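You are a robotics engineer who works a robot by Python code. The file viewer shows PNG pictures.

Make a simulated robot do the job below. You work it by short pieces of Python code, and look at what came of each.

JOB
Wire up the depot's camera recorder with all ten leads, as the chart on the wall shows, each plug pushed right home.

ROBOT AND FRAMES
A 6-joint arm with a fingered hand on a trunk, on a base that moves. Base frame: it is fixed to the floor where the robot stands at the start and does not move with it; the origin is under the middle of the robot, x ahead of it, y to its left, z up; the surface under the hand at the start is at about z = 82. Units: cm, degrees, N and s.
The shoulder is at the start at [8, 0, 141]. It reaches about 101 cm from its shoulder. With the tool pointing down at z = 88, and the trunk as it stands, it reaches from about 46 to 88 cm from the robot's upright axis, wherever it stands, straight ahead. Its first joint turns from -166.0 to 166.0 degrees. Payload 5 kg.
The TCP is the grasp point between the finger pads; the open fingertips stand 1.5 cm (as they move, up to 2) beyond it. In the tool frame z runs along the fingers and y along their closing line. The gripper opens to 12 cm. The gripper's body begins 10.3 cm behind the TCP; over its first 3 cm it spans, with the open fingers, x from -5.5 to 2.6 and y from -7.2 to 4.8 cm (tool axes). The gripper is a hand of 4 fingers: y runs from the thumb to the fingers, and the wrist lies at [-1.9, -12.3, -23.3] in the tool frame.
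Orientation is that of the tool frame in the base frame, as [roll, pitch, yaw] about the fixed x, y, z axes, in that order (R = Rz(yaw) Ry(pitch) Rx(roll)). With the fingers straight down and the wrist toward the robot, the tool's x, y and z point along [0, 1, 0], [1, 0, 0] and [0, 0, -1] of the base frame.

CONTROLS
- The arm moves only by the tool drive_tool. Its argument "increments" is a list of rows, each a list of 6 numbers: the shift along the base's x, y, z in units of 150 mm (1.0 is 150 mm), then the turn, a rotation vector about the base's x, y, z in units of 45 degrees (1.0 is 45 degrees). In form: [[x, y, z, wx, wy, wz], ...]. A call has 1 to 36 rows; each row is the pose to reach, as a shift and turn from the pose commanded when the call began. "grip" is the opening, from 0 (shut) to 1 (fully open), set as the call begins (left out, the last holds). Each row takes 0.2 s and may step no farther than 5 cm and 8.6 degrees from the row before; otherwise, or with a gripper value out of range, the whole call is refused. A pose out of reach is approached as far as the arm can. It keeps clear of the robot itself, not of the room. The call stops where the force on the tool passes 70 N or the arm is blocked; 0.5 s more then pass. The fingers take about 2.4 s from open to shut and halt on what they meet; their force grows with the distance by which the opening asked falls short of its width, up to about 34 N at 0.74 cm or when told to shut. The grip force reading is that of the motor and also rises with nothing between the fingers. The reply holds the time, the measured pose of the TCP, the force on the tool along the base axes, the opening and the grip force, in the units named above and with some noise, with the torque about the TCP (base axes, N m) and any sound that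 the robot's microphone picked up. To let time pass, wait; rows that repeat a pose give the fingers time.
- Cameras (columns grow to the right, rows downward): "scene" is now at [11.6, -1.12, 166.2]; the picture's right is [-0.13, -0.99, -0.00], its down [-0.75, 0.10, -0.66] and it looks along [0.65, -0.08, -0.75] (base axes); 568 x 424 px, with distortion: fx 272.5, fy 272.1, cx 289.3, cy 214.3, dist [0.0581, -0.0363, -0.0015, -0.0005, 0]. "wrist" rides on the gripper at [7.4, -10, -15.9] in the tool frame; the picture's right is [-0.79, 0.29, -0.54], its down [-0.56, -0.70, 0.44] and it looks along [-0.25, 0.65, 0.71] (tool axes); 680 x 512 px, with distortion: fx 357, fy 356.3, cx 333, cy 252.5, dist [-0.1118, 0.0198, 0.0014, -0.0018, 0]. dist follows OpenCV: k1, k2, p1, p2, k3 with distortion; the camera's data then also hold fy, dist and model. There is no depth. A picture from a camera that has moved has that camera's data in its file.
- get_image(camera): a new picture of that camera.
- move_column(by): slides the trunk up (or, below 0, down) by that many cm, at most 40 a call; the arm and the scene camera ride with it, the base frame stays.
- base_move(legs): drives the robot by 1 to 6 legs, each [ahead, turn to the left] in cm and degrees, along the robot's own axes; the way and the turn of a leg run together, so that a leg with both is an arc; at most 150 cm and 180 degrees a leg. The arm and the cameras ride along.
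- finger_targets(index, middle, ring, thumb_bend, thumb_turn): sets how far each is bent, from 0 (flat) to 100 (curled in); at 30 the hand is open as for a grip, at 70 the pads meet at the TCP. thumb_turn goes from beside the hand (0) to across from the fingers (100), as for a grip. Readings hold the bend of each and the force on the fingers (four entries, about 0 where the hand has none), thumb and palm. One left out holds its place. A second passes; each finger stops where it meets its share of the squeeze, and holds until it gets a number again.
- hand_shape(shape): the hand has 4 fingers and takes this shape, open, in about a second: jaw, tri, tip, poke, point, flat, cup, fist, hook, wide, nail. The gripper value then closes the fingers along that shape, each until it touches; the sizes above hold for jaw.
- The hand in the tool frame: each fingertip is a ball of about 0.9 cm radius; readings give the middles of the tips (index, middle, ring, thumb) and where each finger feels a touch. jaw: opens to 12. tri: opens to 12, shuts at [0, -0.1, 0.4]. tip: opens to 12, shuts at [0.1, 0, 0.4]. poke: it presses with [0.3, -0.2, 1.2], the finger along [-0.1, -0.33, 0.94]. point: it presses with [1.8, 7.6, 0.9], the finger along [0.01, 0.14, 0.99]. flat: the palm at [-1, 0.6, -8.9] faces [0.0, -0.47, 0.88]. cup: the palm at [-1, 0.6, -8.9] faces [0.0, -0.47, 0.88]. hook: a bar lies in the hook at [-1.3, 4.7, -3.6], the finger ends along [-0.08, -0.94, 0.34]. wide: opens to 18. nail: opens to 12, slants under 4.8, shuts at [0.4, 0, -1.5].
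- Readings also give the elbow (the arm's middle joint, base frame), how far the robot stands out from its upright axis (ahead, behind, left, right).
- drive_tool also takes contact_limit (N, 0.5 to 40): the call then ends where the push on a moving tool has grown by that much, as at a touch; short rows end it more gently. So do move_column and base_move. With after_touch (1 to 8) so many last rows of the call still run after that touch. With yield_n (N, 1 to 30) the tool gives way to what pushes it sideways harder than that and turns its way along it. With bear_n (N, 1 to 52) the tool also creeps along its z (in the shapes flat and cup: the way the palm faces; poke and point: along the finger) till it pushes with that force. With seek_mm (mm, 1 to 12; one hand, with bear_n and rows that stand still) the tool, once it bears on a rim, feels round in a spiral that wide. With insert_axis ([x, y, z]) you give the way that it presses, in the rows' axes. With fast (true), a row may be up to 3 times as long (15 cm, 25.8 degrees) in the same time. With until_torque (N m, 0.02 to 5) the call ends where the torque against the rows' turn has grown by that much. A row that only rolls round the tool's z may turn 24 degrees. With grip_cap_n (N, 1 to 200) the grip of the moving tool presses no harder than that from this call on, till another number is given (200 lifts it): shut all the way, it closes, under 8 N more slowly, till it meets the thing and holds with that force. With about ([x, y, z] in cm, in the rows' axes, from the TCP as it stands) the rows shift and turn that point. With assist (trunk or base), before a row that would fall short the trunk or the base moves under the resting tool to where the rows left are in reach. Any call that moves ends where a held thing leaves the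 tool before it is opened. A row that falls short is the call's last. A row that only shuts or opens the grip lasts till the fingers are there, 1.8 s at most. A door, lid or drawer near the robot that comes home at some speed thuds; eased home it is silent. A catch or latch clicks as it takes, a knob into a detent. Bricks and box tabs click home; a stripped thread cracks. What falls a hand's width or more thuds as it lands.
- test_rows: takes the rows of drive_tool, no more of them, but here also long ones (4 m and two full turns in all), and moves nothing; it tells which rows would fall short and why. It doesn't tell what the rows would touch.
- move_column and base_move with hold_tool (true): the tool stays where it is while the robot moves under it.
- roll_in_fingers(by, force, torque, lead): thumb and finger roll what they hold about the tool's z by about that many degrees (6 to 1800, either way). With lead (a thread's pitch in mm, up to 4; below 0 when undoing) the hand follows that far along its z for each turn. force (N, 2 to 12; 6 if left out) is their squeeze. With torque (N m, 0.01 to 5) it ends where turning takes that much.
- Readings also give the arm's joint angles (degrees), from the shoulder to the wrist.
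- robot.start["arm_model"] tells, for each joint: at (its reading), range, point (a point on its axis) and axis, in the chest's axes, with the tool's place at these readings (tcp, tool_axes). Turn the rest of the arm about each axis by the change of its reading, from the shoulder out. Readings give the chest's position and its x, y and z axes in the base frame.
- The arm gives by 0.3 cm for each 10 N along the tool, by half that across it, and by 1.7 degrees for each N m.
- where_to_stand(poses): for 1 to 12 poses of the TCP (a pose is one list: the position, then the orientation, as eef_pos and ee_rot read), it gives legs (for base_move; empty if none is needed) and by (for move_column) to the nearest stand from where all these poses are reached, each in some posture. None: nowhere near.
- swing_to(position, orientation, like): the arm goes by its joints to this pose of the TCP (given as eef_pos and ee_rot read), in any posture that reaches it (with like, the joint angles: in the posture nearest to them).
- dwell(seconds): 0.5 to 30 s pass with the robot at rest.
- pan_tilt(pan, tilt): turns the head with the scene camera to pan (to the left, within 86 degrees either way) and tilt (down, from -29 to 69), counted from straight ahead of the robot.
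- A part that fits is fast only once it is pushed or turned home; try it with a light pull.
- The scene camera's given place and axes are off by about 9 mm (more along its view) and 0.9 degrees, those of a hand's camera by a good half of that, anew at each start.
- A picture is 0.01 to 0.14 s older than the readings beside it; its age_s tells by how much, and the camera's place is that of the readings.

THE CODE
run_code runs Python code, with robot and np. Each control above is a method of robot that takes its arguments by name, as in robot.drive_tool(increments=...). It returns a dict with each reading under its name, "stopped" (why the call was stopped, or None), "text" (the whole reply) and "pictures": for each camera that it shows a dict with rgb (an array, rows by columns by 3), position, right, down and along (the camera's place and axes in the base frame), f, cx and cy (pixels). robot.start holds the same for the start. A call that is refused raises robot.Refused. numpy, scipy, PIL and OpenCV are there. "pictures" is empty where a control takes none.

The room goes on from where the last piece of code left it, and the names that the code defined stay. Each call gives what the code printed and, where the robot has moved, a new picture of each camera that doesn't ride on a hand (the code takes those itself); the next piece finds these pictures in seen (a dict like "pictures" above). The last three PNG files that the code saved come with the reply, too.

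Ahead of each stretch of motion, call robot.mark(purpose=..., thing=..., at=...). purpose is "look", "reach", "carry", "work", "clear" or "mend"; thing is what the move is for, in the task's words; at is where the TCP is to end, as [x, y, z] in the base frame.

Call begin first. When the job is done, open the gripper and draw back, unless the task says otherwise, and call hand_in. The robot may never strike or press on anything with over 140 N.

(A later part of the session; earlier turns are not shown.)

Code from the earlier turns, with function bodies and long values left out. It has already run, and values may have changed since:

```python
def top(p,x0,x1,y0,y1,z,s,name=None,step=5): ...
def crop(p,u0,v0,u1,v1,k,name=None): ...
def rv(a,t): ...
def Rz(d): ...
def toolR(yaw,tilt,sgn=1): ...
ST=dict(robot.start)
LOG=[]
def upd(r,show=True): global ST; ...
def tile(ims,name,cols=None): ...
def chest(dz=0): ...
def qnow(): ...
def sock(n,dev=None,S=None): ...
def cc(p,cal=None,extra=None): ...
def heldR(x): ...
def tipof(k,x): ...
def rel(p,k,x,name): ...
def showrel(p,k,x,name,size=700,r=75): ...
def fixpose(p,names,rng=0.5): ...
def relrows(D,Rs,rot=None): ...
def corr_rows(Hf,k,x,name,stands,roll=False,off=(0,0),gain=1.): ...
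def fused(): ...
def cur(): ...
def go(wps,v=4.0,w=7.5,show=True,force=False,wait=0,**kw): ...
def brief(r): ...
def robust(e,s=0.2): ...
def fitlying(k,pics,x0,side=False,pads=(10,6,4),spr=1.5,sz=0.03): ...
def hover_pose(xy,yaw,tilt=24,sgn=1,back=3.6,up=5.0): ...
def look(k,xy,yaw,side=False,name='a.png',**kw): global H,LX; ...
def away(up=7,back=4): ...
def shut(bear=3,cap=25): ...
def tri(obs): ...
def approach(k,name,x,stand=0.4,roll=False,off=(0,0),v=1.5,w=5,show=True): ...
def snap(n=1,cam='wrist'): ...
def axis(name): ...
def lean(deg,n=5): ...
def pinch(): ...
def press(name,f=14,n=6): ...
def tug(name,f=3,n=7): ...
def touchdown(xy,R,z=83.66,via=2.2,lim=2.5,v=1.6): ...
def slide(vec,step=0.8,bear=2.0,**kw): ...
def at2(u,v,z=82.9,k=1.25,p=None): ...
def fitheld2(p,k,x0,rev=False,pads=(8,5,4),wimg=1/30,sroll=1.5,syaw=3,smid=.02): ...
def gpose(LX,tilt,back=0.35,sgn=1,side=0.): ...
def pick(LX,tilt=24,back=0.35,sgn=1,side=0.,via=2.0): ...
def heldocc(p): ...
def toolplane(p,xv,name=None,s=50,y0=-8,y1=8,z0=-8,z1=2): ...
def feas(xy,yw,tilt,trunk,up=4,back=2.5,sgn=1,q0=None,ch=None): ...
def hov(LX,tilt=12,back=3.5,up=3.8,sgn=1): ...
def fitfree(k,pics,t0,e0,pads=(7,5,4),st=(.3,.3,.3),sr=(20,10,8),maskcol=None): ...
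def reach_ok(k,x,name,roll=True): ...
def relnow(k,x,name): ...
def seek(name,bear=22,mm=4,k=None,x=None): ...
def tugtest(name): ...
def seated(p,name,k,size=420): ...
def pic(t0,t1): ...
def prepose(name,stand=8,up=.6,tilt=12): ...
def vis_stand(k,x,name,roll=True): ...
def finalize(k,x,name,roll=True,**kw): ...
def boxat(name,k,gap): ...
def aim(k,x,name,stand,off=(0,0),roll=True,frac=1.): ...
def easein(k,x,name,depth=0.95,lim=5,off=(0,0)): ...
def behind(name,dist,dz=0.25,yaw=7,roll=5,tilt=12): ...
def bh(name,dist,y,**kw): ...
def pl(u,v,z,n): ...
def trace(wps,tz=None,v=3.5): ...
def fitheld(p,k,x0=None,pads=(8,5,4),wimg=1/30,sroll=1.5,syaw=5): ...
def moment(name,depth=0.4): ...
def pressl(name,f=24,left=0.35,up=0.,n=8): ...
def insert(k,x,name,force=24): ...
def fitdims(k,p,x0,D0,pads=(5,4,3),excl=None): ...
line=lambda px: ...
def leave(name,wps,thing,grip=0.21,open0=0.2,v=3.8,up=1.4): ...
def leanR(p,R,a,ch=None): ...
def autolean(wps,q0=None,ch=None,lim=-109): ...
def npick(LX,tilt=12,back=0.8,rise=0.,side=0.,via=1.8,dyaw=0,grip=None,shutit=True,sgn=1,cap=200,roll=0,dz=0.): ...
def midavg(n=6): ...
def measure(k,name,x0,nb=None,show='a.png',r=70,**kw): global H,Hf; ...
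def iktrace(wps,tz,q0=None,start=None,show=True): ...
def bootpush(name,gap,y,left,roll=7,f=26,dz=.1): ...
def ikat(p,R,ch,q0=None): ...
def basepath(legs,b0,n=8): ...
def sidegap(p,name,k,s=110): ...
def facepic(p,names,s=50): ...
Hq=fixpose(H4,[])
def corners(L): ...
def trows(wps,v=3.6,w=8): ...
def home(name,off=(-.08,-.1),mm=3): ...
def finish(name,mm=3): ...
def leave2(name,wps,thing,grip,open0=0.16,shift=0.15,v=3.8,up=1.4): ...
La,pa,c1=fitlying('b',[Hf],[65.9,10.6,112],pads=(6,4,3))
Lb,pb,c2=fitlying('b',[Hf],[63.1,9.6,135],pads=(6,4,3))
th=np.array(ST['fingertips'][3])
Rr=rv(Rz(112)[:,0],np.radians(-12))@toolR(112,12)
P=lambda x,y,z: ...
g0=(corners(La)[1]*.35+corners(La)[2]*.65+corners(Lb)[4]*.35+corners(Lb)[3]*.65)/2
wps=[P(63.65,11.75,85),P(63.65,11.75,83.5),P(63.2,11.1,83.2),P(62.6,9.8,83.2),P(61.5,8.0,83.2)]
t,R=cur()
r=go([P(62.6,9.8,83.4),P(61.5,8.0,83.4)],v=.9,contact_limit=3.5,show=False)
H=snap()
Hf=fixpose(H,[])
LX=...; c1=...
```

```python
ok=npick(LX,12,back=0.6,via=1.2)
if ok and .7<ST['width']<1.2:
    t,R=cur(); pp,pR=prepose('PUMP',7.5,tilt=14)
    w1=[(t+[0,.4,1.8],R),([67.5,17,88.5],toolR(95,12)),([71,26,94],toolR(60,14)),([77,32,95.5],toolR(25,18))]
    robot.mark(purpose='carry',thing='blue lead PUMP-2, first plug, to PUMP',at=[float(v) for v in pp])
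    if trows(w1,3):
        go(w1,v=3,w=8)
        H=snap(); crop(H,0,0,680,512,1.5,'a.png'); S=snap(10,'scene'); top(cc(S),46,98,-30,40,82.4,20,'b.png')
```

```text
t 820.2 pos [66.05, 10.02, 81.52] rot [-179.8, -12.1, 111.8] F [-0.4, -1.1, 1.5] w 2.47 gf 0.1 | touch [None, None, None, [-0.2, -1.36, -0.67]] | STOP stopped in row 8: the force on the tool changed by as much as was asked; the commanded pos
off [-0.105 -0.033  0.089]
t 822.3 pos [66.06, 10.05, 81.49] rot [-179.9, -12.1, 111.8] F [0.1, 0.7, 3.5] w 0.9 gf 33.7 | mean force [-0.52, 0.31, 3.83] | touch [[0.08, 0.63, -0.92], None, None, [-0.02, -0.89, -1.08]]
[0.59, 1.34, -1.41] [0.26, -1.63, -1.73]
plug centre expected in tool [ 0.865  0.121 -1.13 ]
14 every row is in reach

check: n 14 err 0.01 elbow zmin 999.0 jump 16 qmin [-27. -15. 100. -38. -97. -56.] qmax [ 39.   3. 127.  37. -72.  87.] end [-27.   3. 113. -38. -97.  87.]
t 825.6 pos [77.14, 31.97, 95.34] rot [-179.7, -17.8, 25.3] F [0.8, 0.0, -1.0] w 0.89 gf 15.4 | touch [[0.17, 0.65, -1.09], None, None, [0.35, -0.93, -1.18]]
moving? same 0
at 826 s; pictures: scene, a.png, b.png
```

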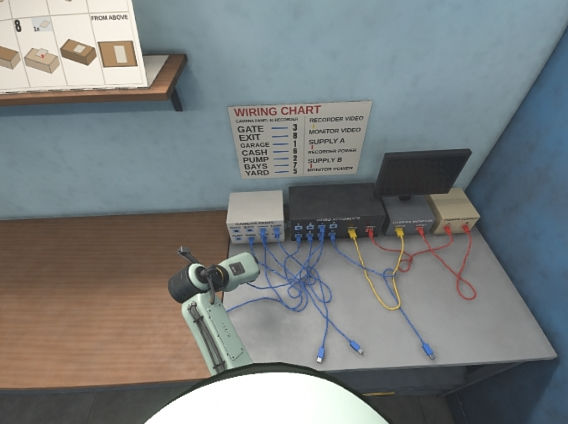

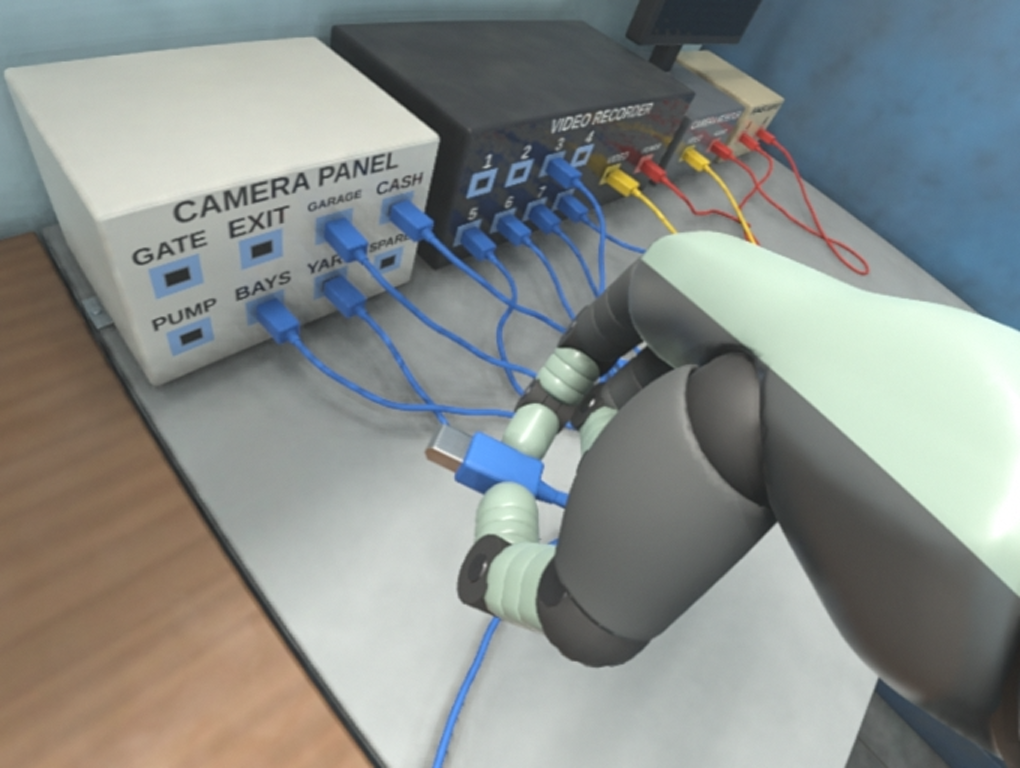

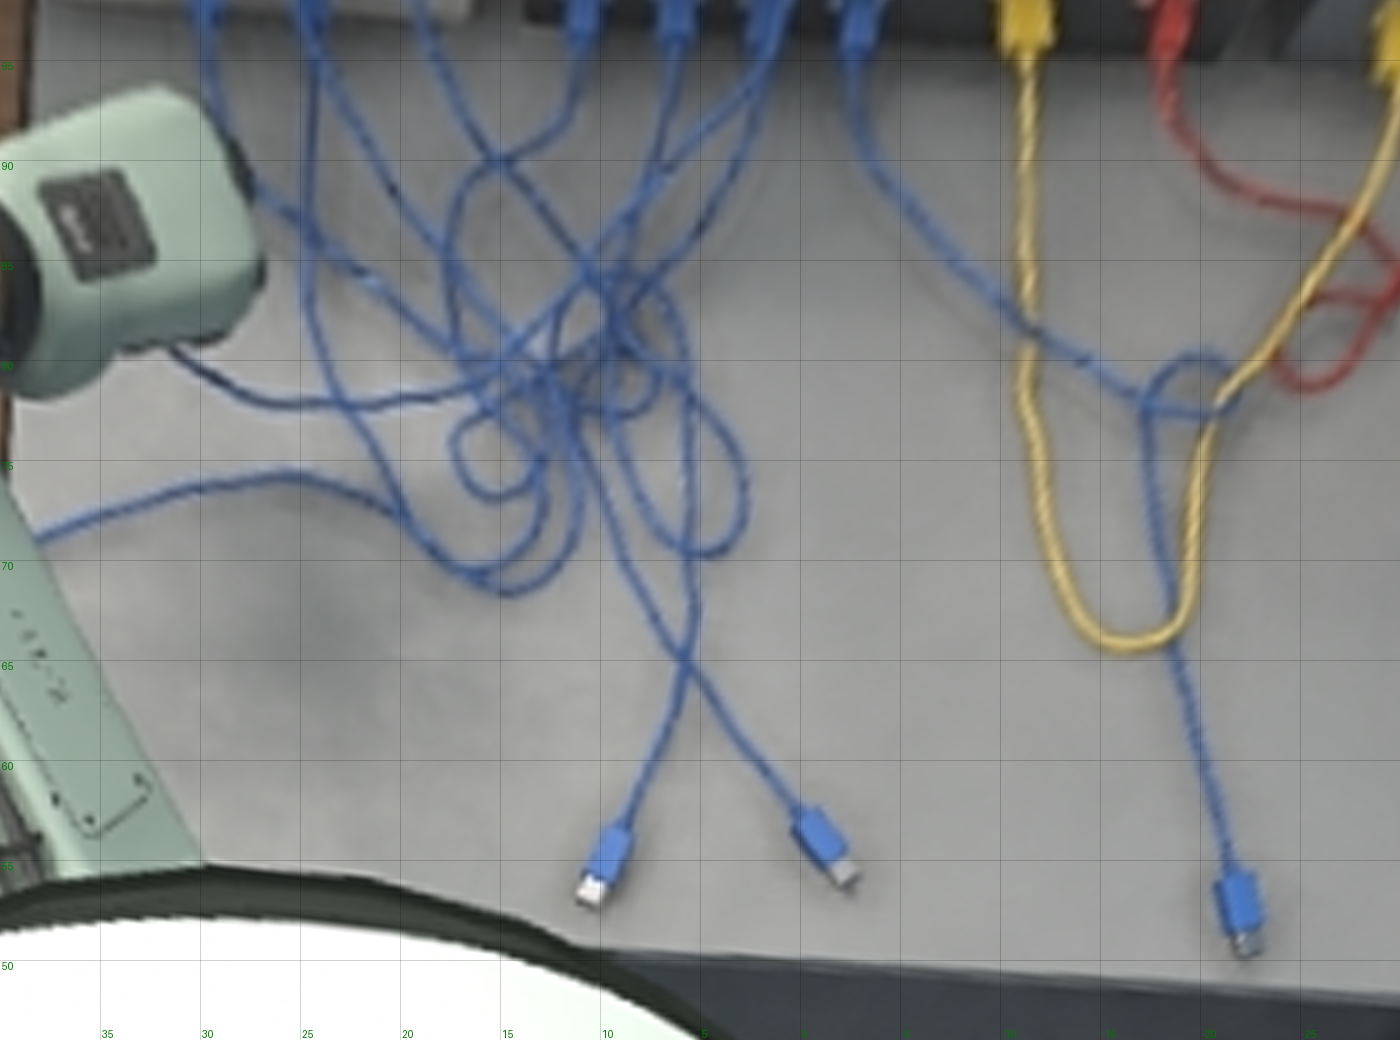

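```python
w2=[([84,34.5,95],toolR(6,15)),(pp+[-.8,0,9.2],pR)]
if trows(w2,3):
    go(w2,v=3); upd(robot.move_column(by=-9))
    XB=measure('b','PUMP',[.95,-.1,-1.1,-12,1,0],nb=['PUMP','GATE','EXIT']); facepic(Hf,['PUMP','BAYS'],80).save('b.png')
```

```text
6 every row is in reach

check: n 6 err 0.00 elbow zmin 107.4 jump 10 qmin [ -28.    6.   67.  -41. -106.   90.] qmax [-25.  33. 109. -39. -99. 115.] end [ -25.   33.   67.  -40. -104.  115.]
t 828.0 pos [89.66, 34.79, 93.65] rot [179.9, -14.1, -3.6] F [0.1, 0.2, -1.0] w 0.86 gf 22.6 | touch [[0.23, 0.63, -0.97], None, None, [0.2, -0.94, -1.12]]
t 829.7 pos [89.61, 34.72, 84.75] rot [179.9, -14.1, -3.5] F [0.2, 0.0, -0.7] w 0.98 gf 15.2 | touch [[0.38, 0.62, -1.32], None, None, [0.33, -1.01, -1.37]]
fix ['PUMP'] [-0.017 -0.061  0.031  0.001 -0.007 -0.013] cam-eef [ 0.07  -0.067 -0.016]
mid [ 0.22 -0.16 -1.13] held [  0.943  -0.152  -1.157 -12.63   -0.146   0.775] dims [2.65 1.52 1.23 1.22] rms 2.2 | tip rel [-5.314  0.016  0.704] ang [ 0.742 -1.493 -0.361]
at 830 s; pictures: scene, a.png, b.png
```

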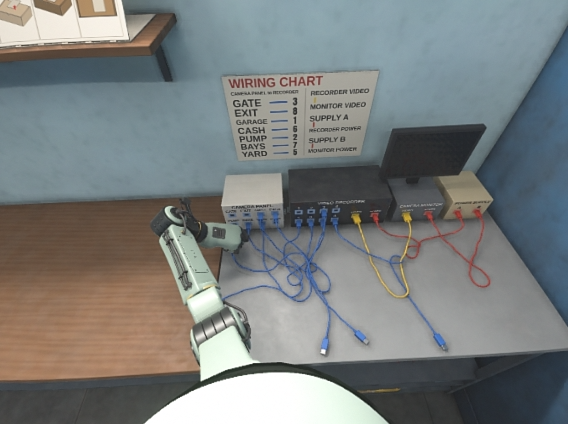

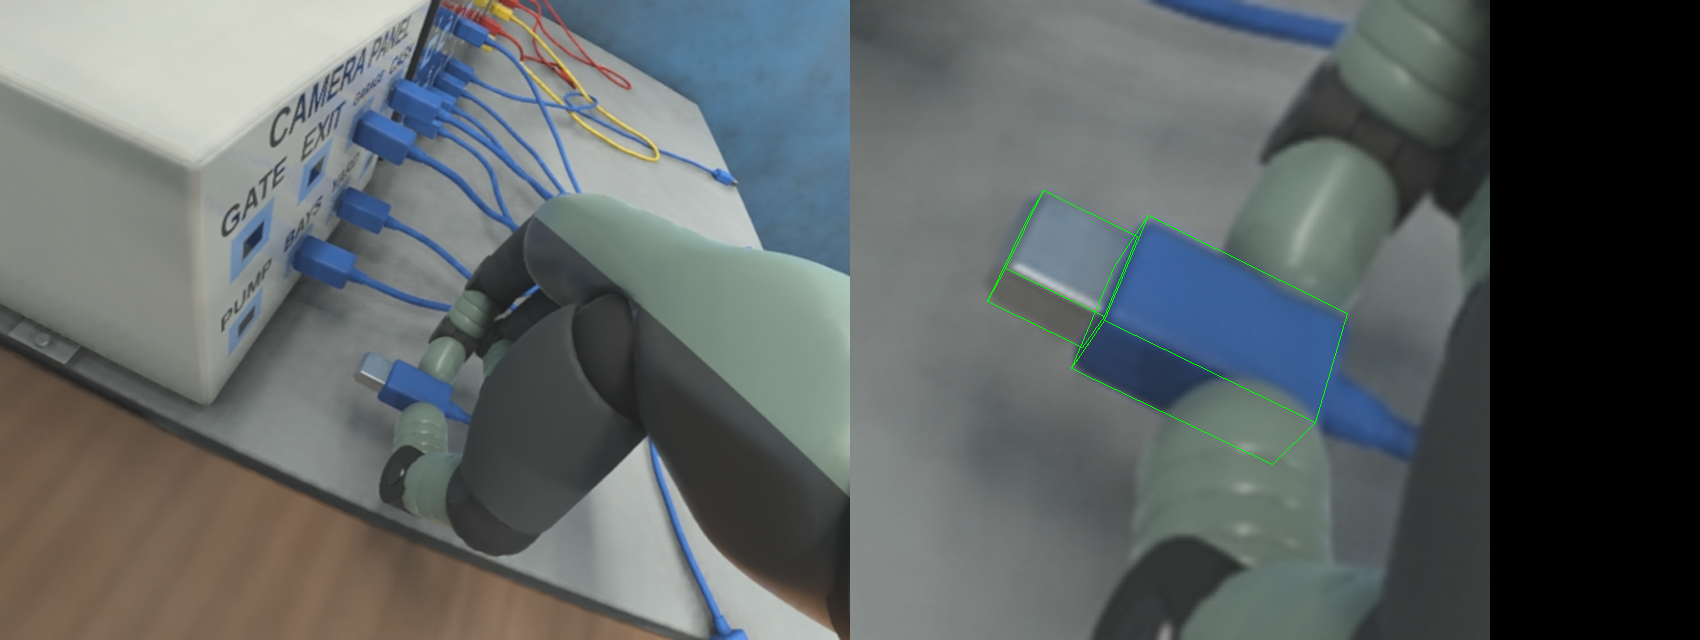

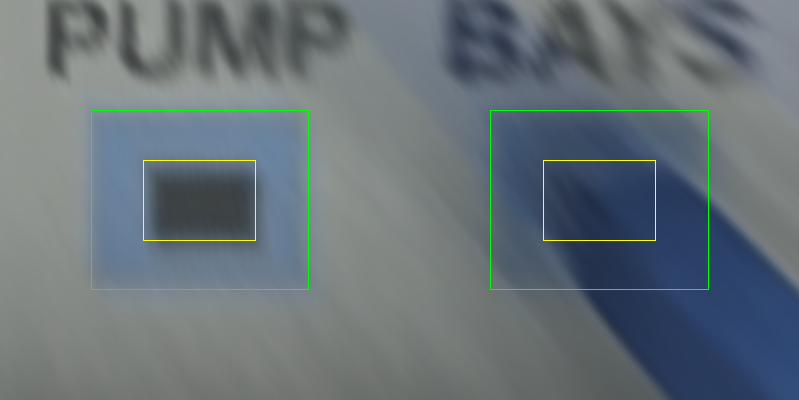

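```python
print(home('PUMP'))
S=snap(12,'scene'); top(cc(S),46,98,-30,50,82.4,18,'b.png')
```

```text
deep reach [-22.  47.  39. -39. -93. 120.] 0.00
t 833.6 pos [95.09, 34.44, 84.03] rot [178.9, -12.7, -2.8] F [0.1, 1.7, 0.5] w 0.82 gf 30.5 | touch [[0.12, 0.65, -1.0], None, None, [0.28, -0.91, -1.03]] | STOP stopped in row 11: the force on the tool changed by as much as was asked; the commanded po
now [ 0.285  0.149 -0.091] [-0.06, -0.02, 0.09]
[26.6, 0.0, 0.0, 0.0, 27.8, 0.0] [[0.52, 1.3, -1.41], [-1.13, -0.33, -6.96], [-3.39, -0.52, -7.82], [0.25, -1.62, -1.71]]
fix [] [0. 0. 0. 0. 0. 0.] cam-eef [ 0.197 -0.117  0.061]
t 839.2 pos [96.45, 34.32, 84.05] rot [176.9, -10.9, -6.9] F [-8.7, -0.6, 5.9] w 0.82 gf 33.8 | mean force [-7.96, 1.97, 0.88] | touch [[0.11, 0.75, -0.9], None, None, [-0.06, -0.92, -1.02]] | heard snap | the tool went since the first touch [1.27, -0.08, -0.01] | out of reach, approached as far as the arm can row 4 (row 4: the arm is stretched; short by 0.0 cm and 0.0 degrees) | STOP stopped in row 4: it sank and bears again, or is held from two sides; the commanded pose i
[ 1.584 -0.106 -0.241] (array([-8.65 , -1.107,  5.9  ]), array([-0.023,  0.119,  0.076])) [33.3, 0.0, 0.0, 0.0, 29.8, 0.1] [[0.52, 1.3, -1.41], [-1.13, -0.33, -6.96], [-3.39, -0.52, -7.82], [0.0, -1.6, -1.67]]
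t 840.9 pos [96.32, 34.33, 83.92] rot [177.1, -11.0, -6.8] F [4.0, 1.8, 2.2] w 0.81 gf 33.8 | mean force [3.0, 1.28, 2.45] | touch [[0.18, 0.6, -1.01], None, None, [0.42, -1.01, -1.16]]
tug: moved -0.16 force 3.9
held True
True
at 841 s; pictures: scene, a.png, b.png
```

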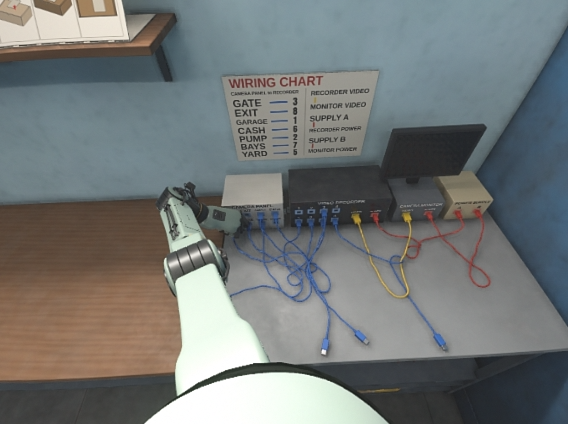

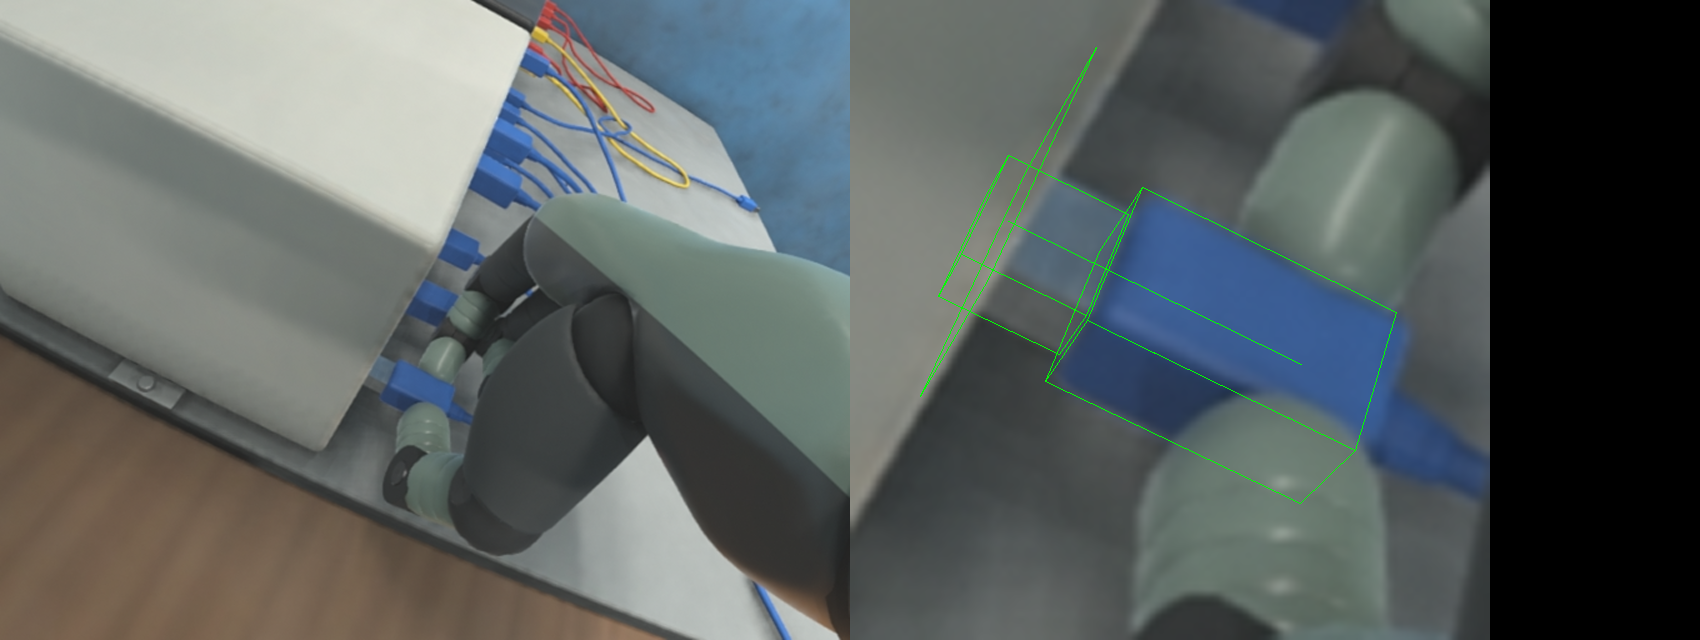

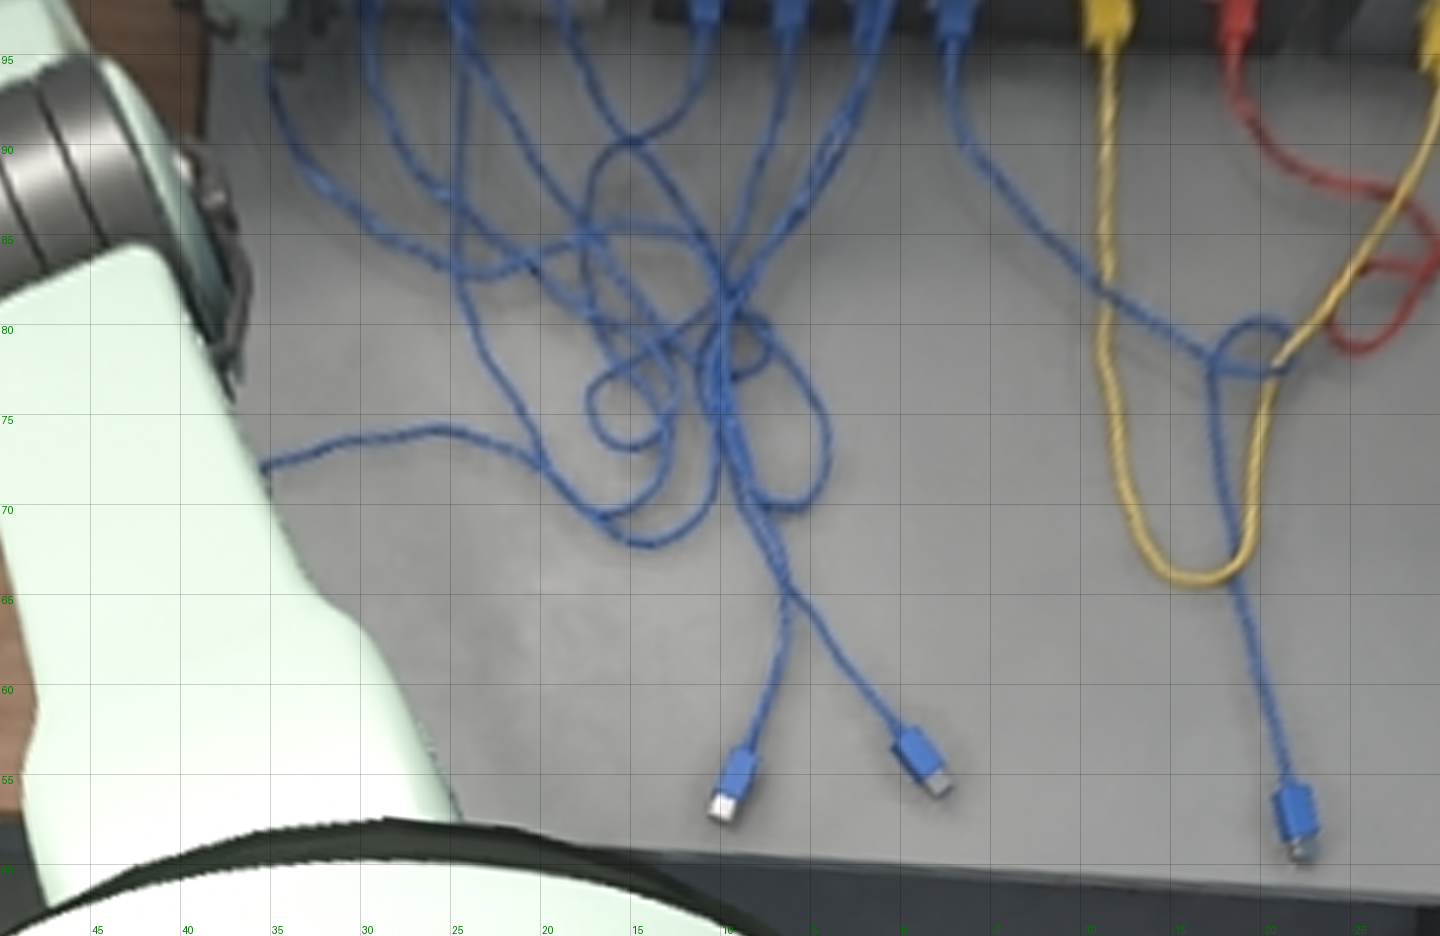

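```python
print(chest(),qnow())
for nm,L in {'B3b':[55,9.3,162],'B4b':[56,-1,215],'B6b':[52.6,-22,188]}.items():
  for tz in (150,153,156):
    out=[]
    for (p,R) in (hov(L,12,back=3.3,up=3.8),gpose(np.array(L,float),12,.6)):
        q,e,el=ikat(p,R,[21.5,21.5,tz,0.5],np.array([45,25,50,15,-105,-130.])); out.append((q.round(0).tolist(),round(e,2),el.round(0).tolist()))
    print(nm,tz,out)
```

```text
[ 21.44   21.34  137.39    0.567] [-22.9  53.4  25.6 -38.9 -92.8 127.1]
B3b 150 [([41.0, 5.0, 88.0, 33.0, -115.0, -100.0], np.float64(0.15), [35.0, 17.0, 110.0]), ([43.0, 2.0, 85.0, 31.0, -111.0, -105.0], np.float64(0.0), [33.0, 18.0, 109.0])]
B3b 153 [([41.0, 6.0, 82.0, 32.0, -111.0, -103.0], np.float64(0.0), [35.0, 16.0, 113.0]), ([43.0, 3.0, 79.0, 30.0, -107.0, -108.0], np.float64(0.0), [34.0, 18.0, 113.0])]
B3b 156 [([41.0, 7.0, 76.0, 31.0, -106.0, -106.0], np.float64(0.0), [36.0, 16.0, 116.0]), ([43.0, 4.0, 72.0, 29.0, -102.0, -111.0], np.float64(0.0), [35.0, 17.0, 116.0])]
B4b 150 [([33.0, 18.0, 72.0, 6.0, -115.0, -151.0], np.float64(7.43), [43.0, 13.0, 112.0]), ([36.0, 17.0, 66.0, 3.0, -115.0, -156.0], np.float64(3.63), [42.0, 12.0, 112.0])]
B4b 153 [([33.0, 19.0, 65.0, 5.0, -115.0, -152.0], np.float64(3.88), [44.0, 13.0, 116.0]), ([36.0, 19.0, 58.0, 3.0, -115.0, -156.0], np.float64(0.04), [43.0, 12.0, 116.0])]
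B4b 156 [([33.0, 20.0, 57.0, 5.0, -115.0, -153.0], np.float64(0.28), [44.0, 12.0, 119.0]), ([36.0, 21.0, 49.0, 3.0, -108.0, -157.0], np.float64(0.0), [44.0, 11.0, 119.0])]
B6b 150 [([58.0, 62.0, 16.0, 6.0, -91.0, -153.0], np.float64(9.52), [49.0, -9.0, 130.0]), ([60.0, 53.0, 16.0, 4.0, -99.0, -154.0], np.float64(27.04), [49.0, -11.0, 134.0])]
B6b 153 [([58.0, 58.0, 16.0, 6.0, -95.0, -153.0], np.float64(27.54), [50.0, -10.0, 138.0]), ([60.0, 51.0, 16.0, 4.0, -99.0, -154.0], np.float64(33.53), [49.0, -11.0, 138.0])]
B6b 156 [([58.0, 61.0, 16.0, 6.0, -88.0, -153.0], np.float64(10.42), [48.0, -8.0, 135.0]), ([60.0, 64.0, 16.0, 4.0, -77.0, -156.0], np.float64(26.08), [48.0, -10.0, 138.0])]
at 841 s; pictures: none, as the robot has not moved
```

```python
t,R=cur(); Rs=sock('PUMP')[1]
robot.mark(purpose='clear',thing='plug in socket PUMP',at=[float(v) for v in t+[-3,0,20]])
upd(robot.drive_tool(increments=relrows([[0,0,0],[0,.25,0]],Rs),grip=0.16))
go([(t+Rs@[-1.0,.25,1.4],R),(t+Rs@[-3.5,0,2.2],R)],v=2,show=False); upd(robot.move_column(by=18.4))
L0=[55,9.3,162]; hp,hR=hov(L0,12,back=3.3,up=4.0)
wps=[([78,22,100],toolR(45,12)),([66,11,92],toolR(110,12)),(hp,hR)]
robot.mark(purpose='reach',thing='blue lead PUMP-2, second plug',at=[float(v) for v in hp])
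if trows(wps,4,8):
    go(wps,v=4,w=8,grip=0.2)
    LX=look('b',L0[:2],L0[2],spr=5,sz=.1); S=snap(10,'scene'); top(cc(S),46,98,-10,60,82.4,20,'b.png')
```

```text
t 842.9 pos [96.17, 34.6, 84.08] rot [177.0, -11.0, -6.5] F [1.1, 1.4, 1.6] w 1.98 gf 0.1 | touch [[0.31, 4.76, -1.76], None, None, None]
t 846.8 pos [92.81, 34.72, 104.34] rot [177.5, -10.9, -7.4] F [0.5, -0.1, 0.9] w 2.01 gf 0.0
23 every row is in reach

check: n 23 err 0.01 elbow zmin 116.2 jump 15 qmin [ -24.  -11.   59.  -41. -107. -106.] qmax [ 43.  37. 115.  39. -66. 114.] end [  41.    6.   77.   31. -107. -106.]
t 851.8 pos [58.48, 8.1, 85.63] rot [179.8, -11.7, 162.2] F [0.1, -0.4, -0.3] w 2.42 gf 0.1
moving? same 2
fix [] [0. 0. 0. 0. 0. 0.] cam-eef [-0.015 -0.116 -0.021]
lying [ 54.836   9.13  157.628  -0.04    0.473   0.874] rms 2.6
at 852 s; pictures: scene, a.png, b.png
```

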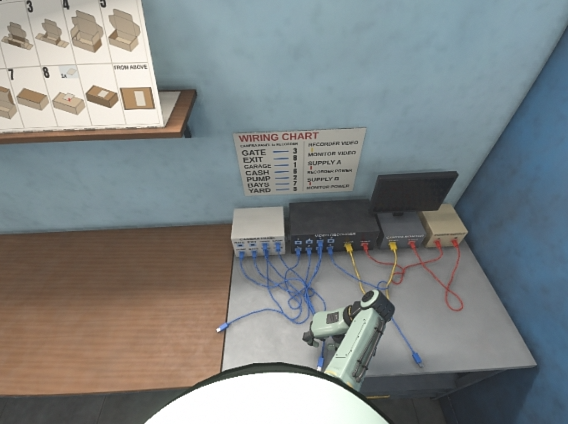

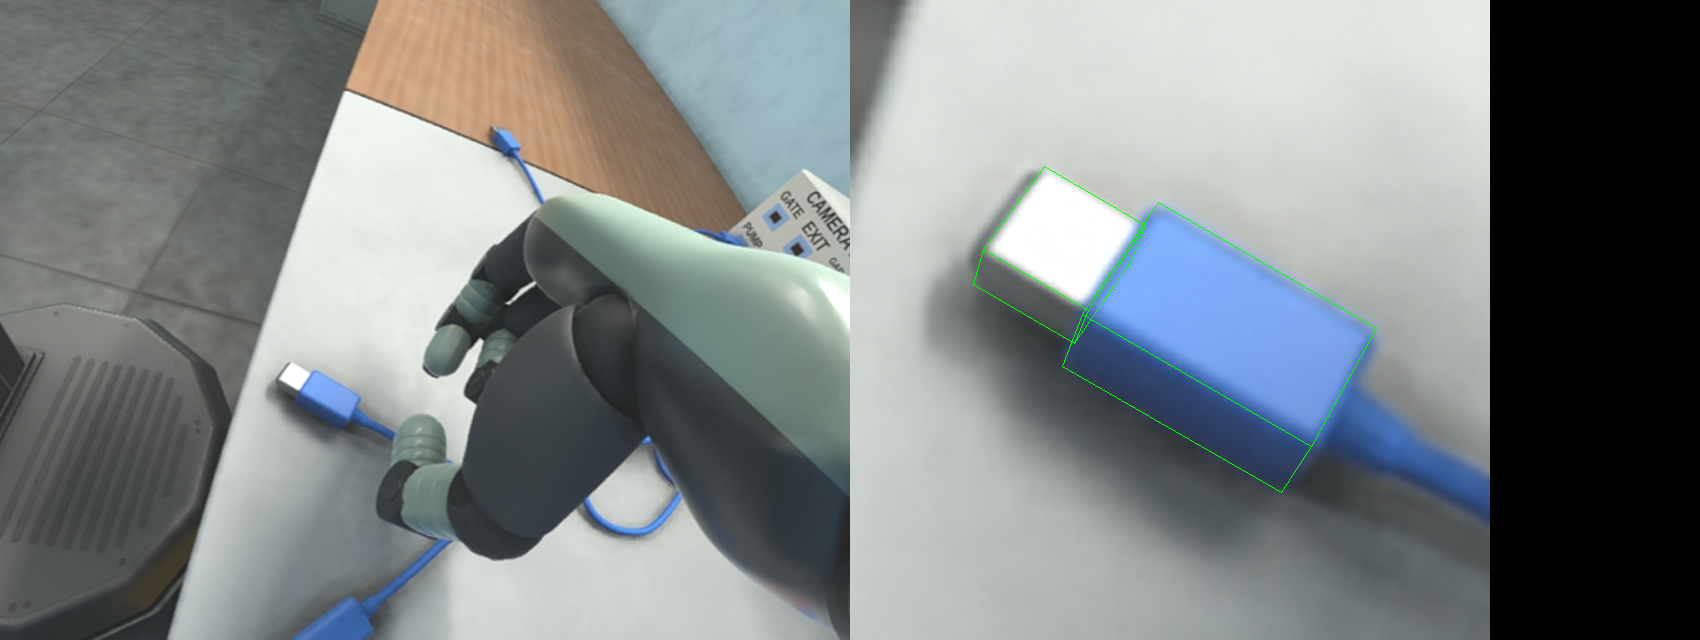

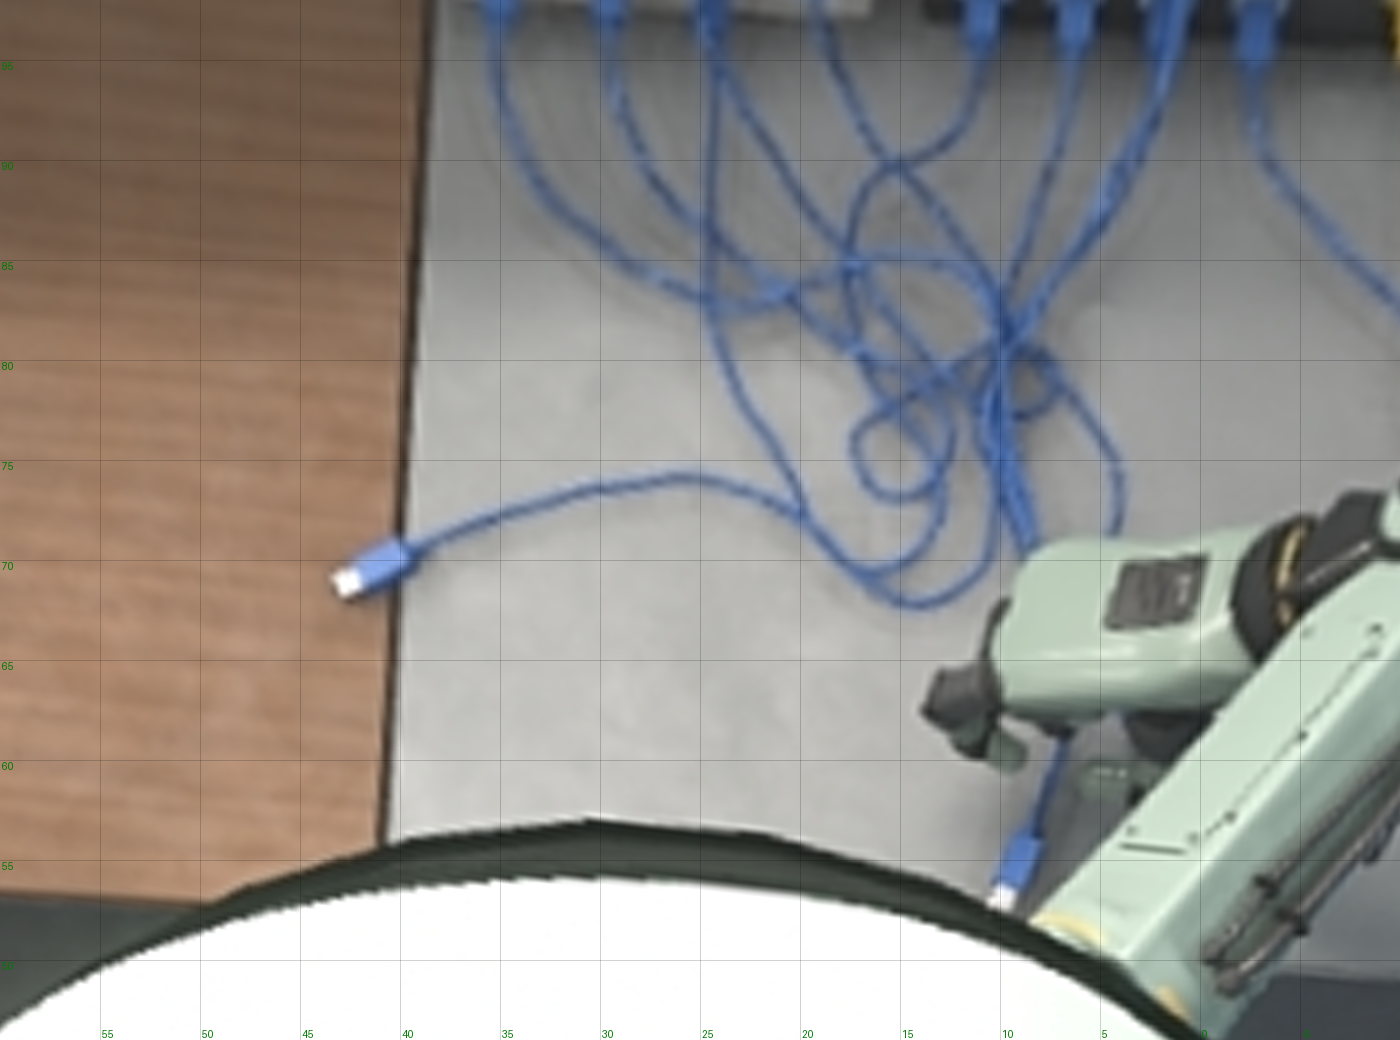

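```python
gp,gR=gpose(LX[:3],12,.6); assert trows([(gp+[0,0,1.5],gR),(gp,gR)],2)
ok=npick(LX,12,back=0.6)
if ok and .7<ST['width']<1.2:
    t,R=cur(); pp,pR=prepose('2',7.5,tilt=13)
    w1=[(t+[.3,0,1.8],R),([59.5,8,89],toolR(135,12)),([65,7,97],toolR(90,12)),([71,6,102],toolR(45,14)),([77,6,102],toolR(12,14))]
    robot.mark(purpose='carry',thing='blue lead PUMP-2, second plug, to socket 2',at=[float(v) for v in pp])
    if trows(w1,3):
        go(w1,v=3,w=8)
        H=snap(); crop(H,0,0,680,512,1.5,'a.png'); S=snap(10,'scene'); top(cc(S),46,98,-30,40,82.4,20,'b.png')
```

```text
4 every row is in reach

t 855.6 pos [55.34, 8.83, 81.36] rot [-179.7, -12.2, 157.5] F [0.5, -1.0, 2.6] w 2.37 gf 0.1 | touch [None, None, None, [-0.27, -1.39, -0.7]] | STOP stopped in row 10: the force on the tool changed by as much as was asked; the commanded po
off [-0.138 -0.048 -0.044]
t 857.9 pos [55.36, 8.74, 81.33] rot [-179.8, -12.2, 157.5] F [0.6, -0.5, 4.3] w 1.01 gf 34.1 | mean force [-0.15, 0.39, 3.71] | touch [[0.12, 0.7, -1.01], None, None, [0.17, -1.02, -1.12]]
[0.5, 1.38, -1.51] [0.28, -1.75, -1.69]
plug centre expected in tool [ 0.81   0.075 -1.245]
20 every row is in reach

check: n 20 err 0.00 elbow zmin 999.0 jump 12 qmin [   8.  -11.   77.  -30. -103. -107.] qmax [ 47.   3. 122.  39. -73.  70.] end [  8.   2. 110. -30. -86.  70.]
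t 862.4 pos [77.1, 6.05, 101.81] rot [-179.9, -14.2, 12.2] F [0.7, -0.8, -0.1] w 0.86 gf 22.7 | touch [[0.21, 0.59, -0.94], None, None, [0.07, -0.99, -1.17]]
at 862 s; pictures: scene, a.png, b.png
```

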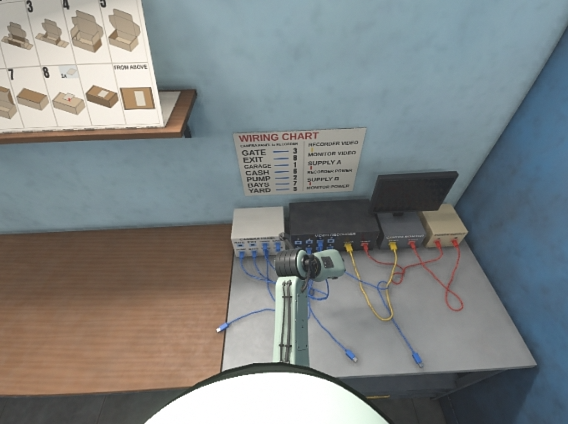

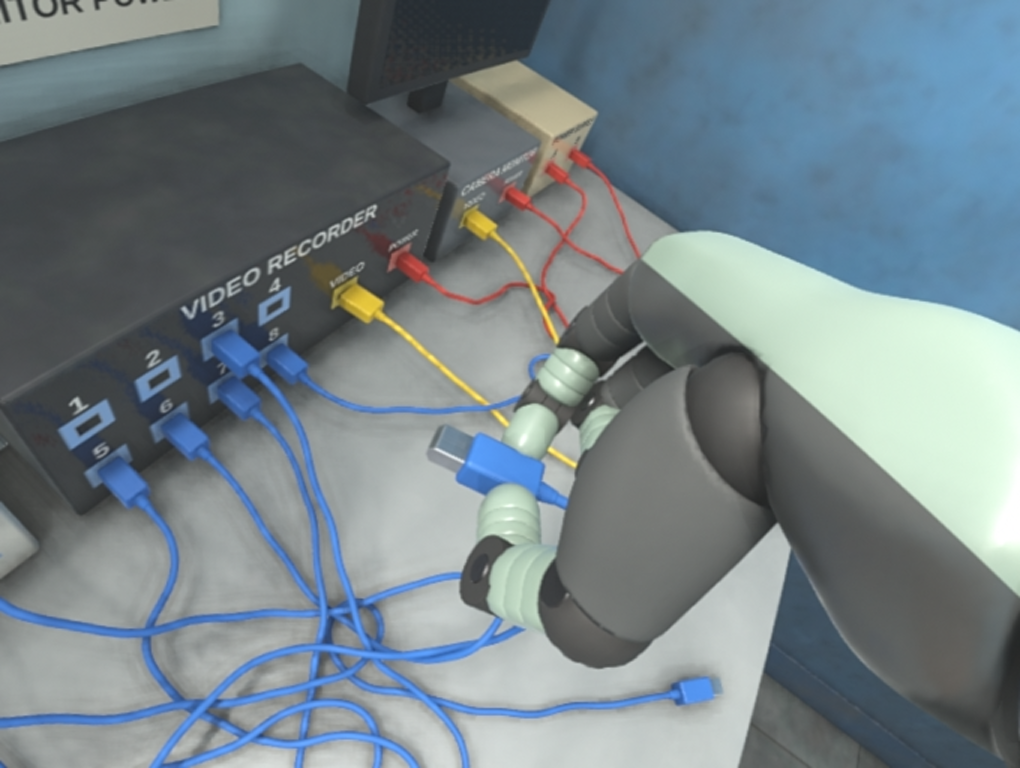

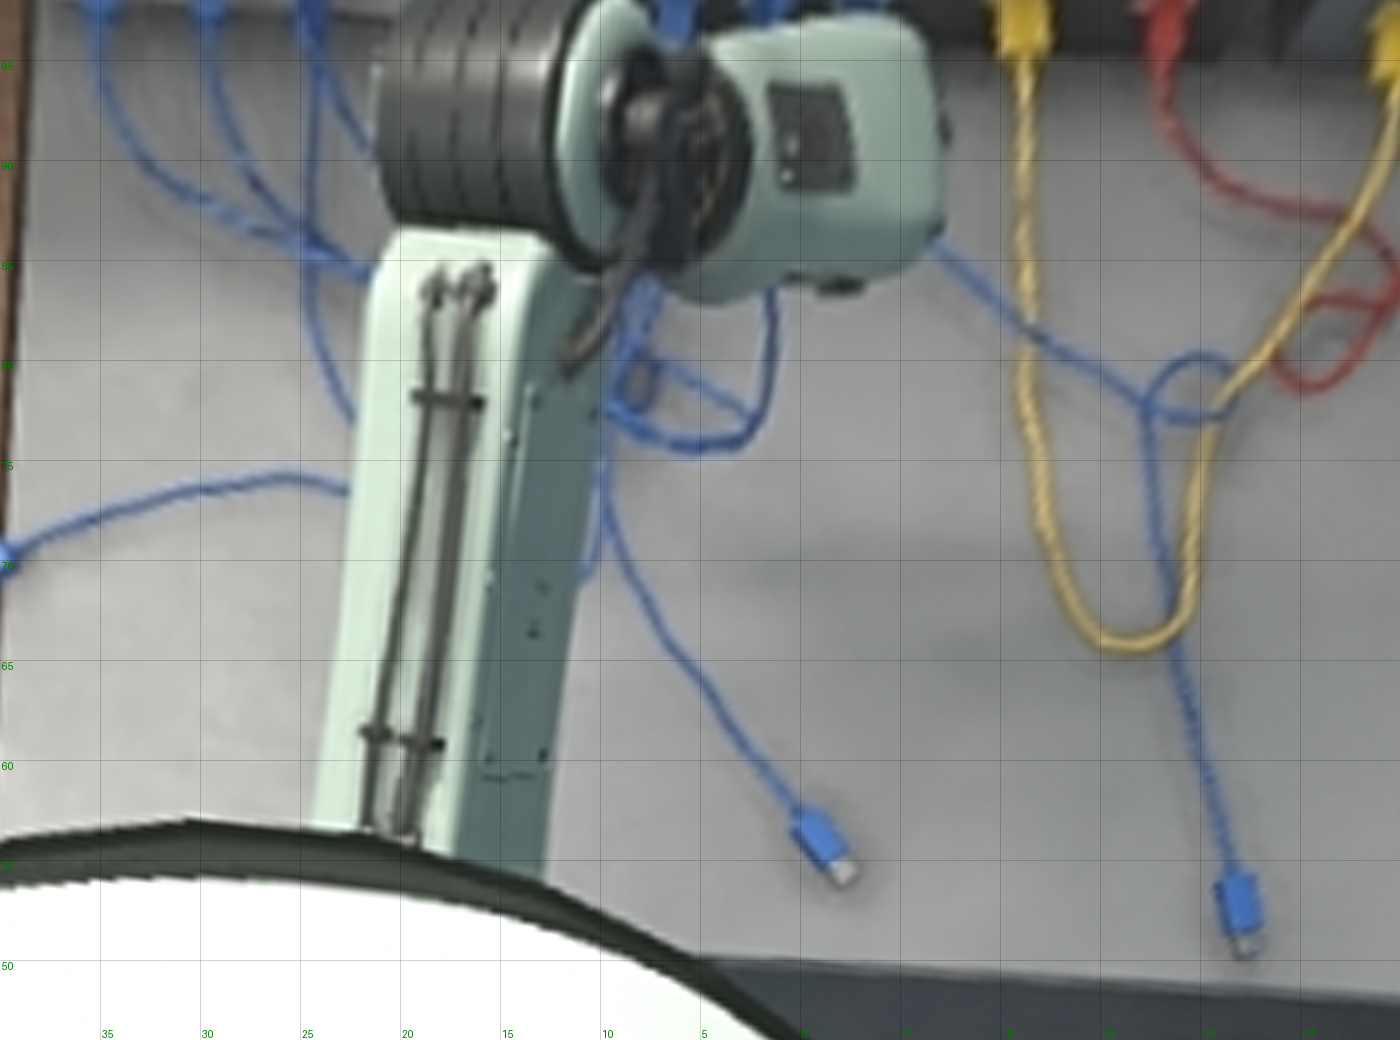

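```python
print([(l['time_s'],l['width'],l['fingertips'][0],l['touch'][0]) for l in LOG if l.get('touch') and l['touch'][0] and l['touch'][0][1]>3])
pR=rv(sock('2')[1][:,0],np.radians(-5))@toolR(-3.3,13); pp=sock('2')[0]-7.5*sock('2')[1][:,0]+[0,0,.6]-pR@[.37,0,-1.53]
w2=[(pp+[-3.5,.3,4],pR),(pp,pR)]
if trows(w2,3):
    go(w2,v=3)
    XB=measure('b','2',[.95,-.1,-1.1,-12,1,0],nb=['2','1']); facepic(Hf,['2','1'],80).save('b.png')
```

```text
[(344.6, 3.32, [0.28, 2.57, -1.55], [0.21, 5.0, -1.34]), (661.4, 2.63, [0.46, 2.18, -1.49], [0.21, 4.82, -1.64]), (773.7, 8.05, [-0.04, 4.96, 0.45], [-0.54, 5.65, 0.31]), (805.6, 2.0, [0.37, 1.79, -1.45], [0.24, 4.74, -1.74]), (842.9, 1.98, [0.41, 1.78, -1.49], [0.31, 4.76, -1.76])]
7 every row is in reach

check: n 7 err 0.00 elbow zmin 116.4 jump 10 qmin [  0.   3.  55. -45. -85.  74.] qmax [  7.  25. 106. -32. -74. 107.] end [  1.  25.  55. -45. -74. 107.]
t 864.3 pos [89.22, 6.93, 89.59] rot [174.6, -12.6, -2.2] F [0.5, 0.6, 0.1] w 0.92 gf 22.7 | touch [[0.21, 0.63, -1.1], None, None, [0.28, -0.99, -1.2]]
moving? same 2
fix [] [0. 0. 0. 0. 0. 0.] cam-eef [-0.157 -0.037  0.017]
mid [ 0.18 -0.18 -1.09] held [  0.921  -0.166  -1.227 -10.95   -1.233   0.113] dims [2.66 1.51 1.23 1.23] rms 3.6 | tip rel [-4.171  0.178  0.576] ang [-5.055 -1.786 -1.238]
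at 864 s; pictures: scene, a.png, b.png
```

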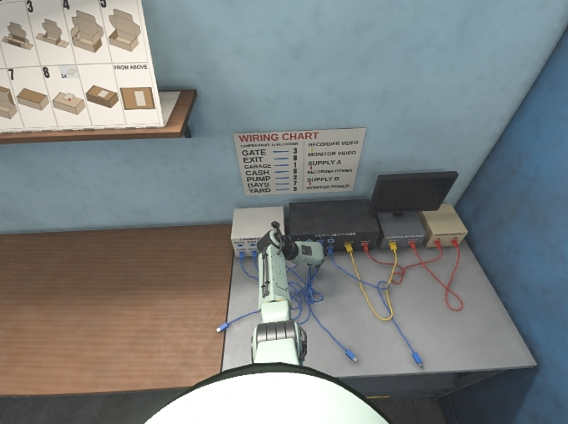

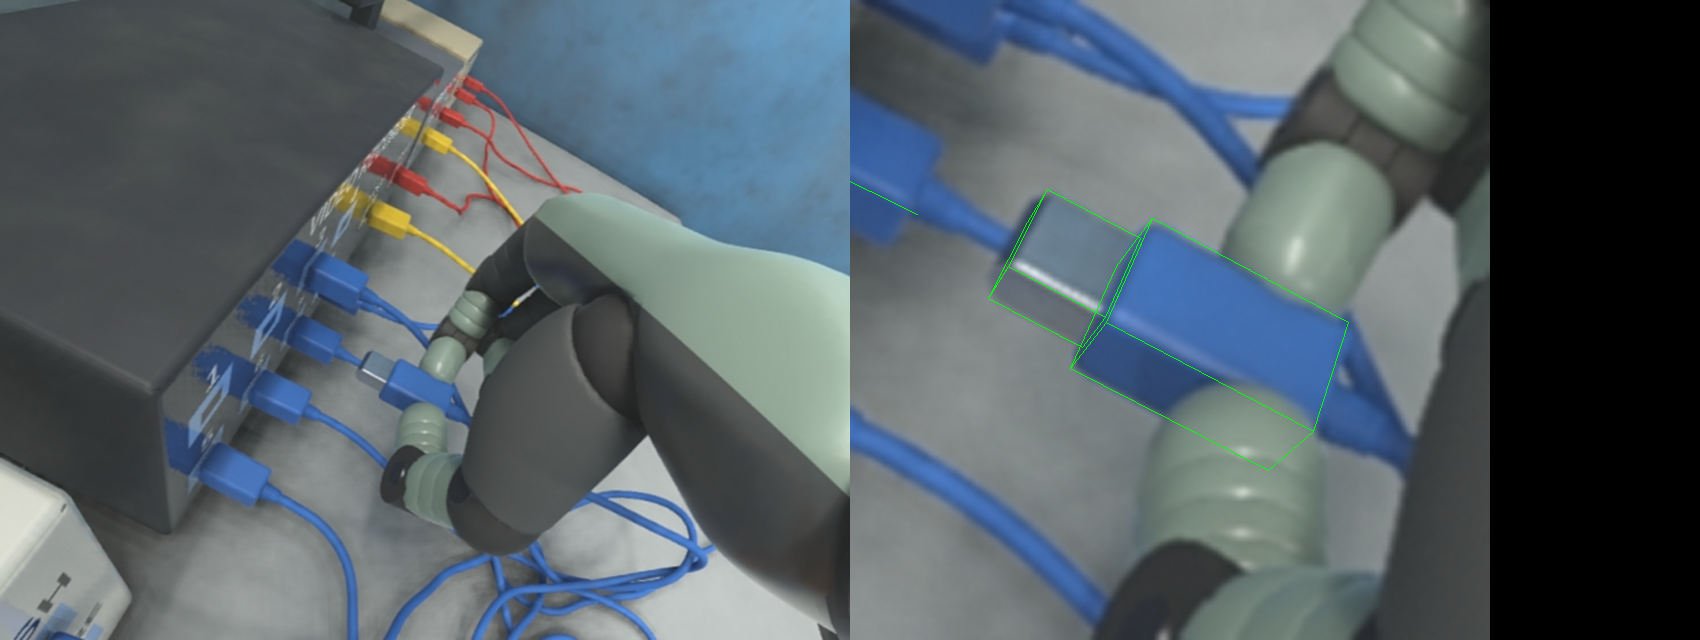

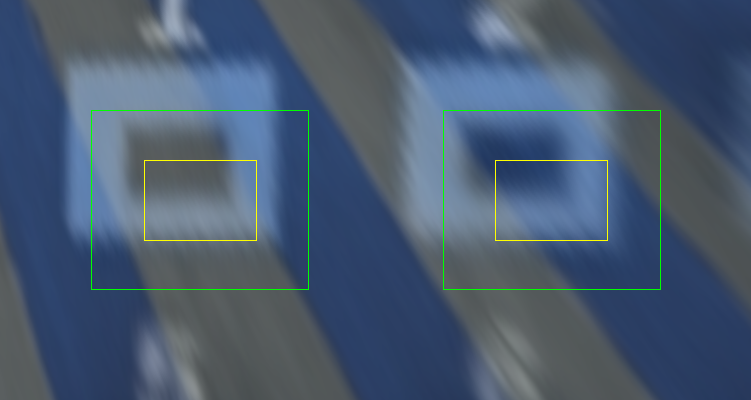

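```python
DRES=[-7,0,0]
assert reach_ok('b',XB,'2')
robot.mark(purpose='work',thing='blue lead plug into socket 2',at=[float(v) for v in aim('b',XB,'2',-1.22)[0]])
d=easein('b',XB,'2',off=(-.05,-.1)); print(ST['finger forces'],ST['fingertips'],moment('2'))
H=snap(); Hq=fixpose(H,[]); tile([crop(H,0,0,680,512,1.25),showrel(Hq,'b',XB,'2',640,55)],'a.png')
```

```text
deep reach [  1.  50.  16. -53. -60. 125.] 0.59
Traceback (most recent call last):
  File "code267", line 2, in <module>
    assert reach_ok('b',XB,'2')
           ~~~~~~~~^^^^^^^^^^^^
AssertionError
at 864 s; pictures: none, as the robot has not moved
```

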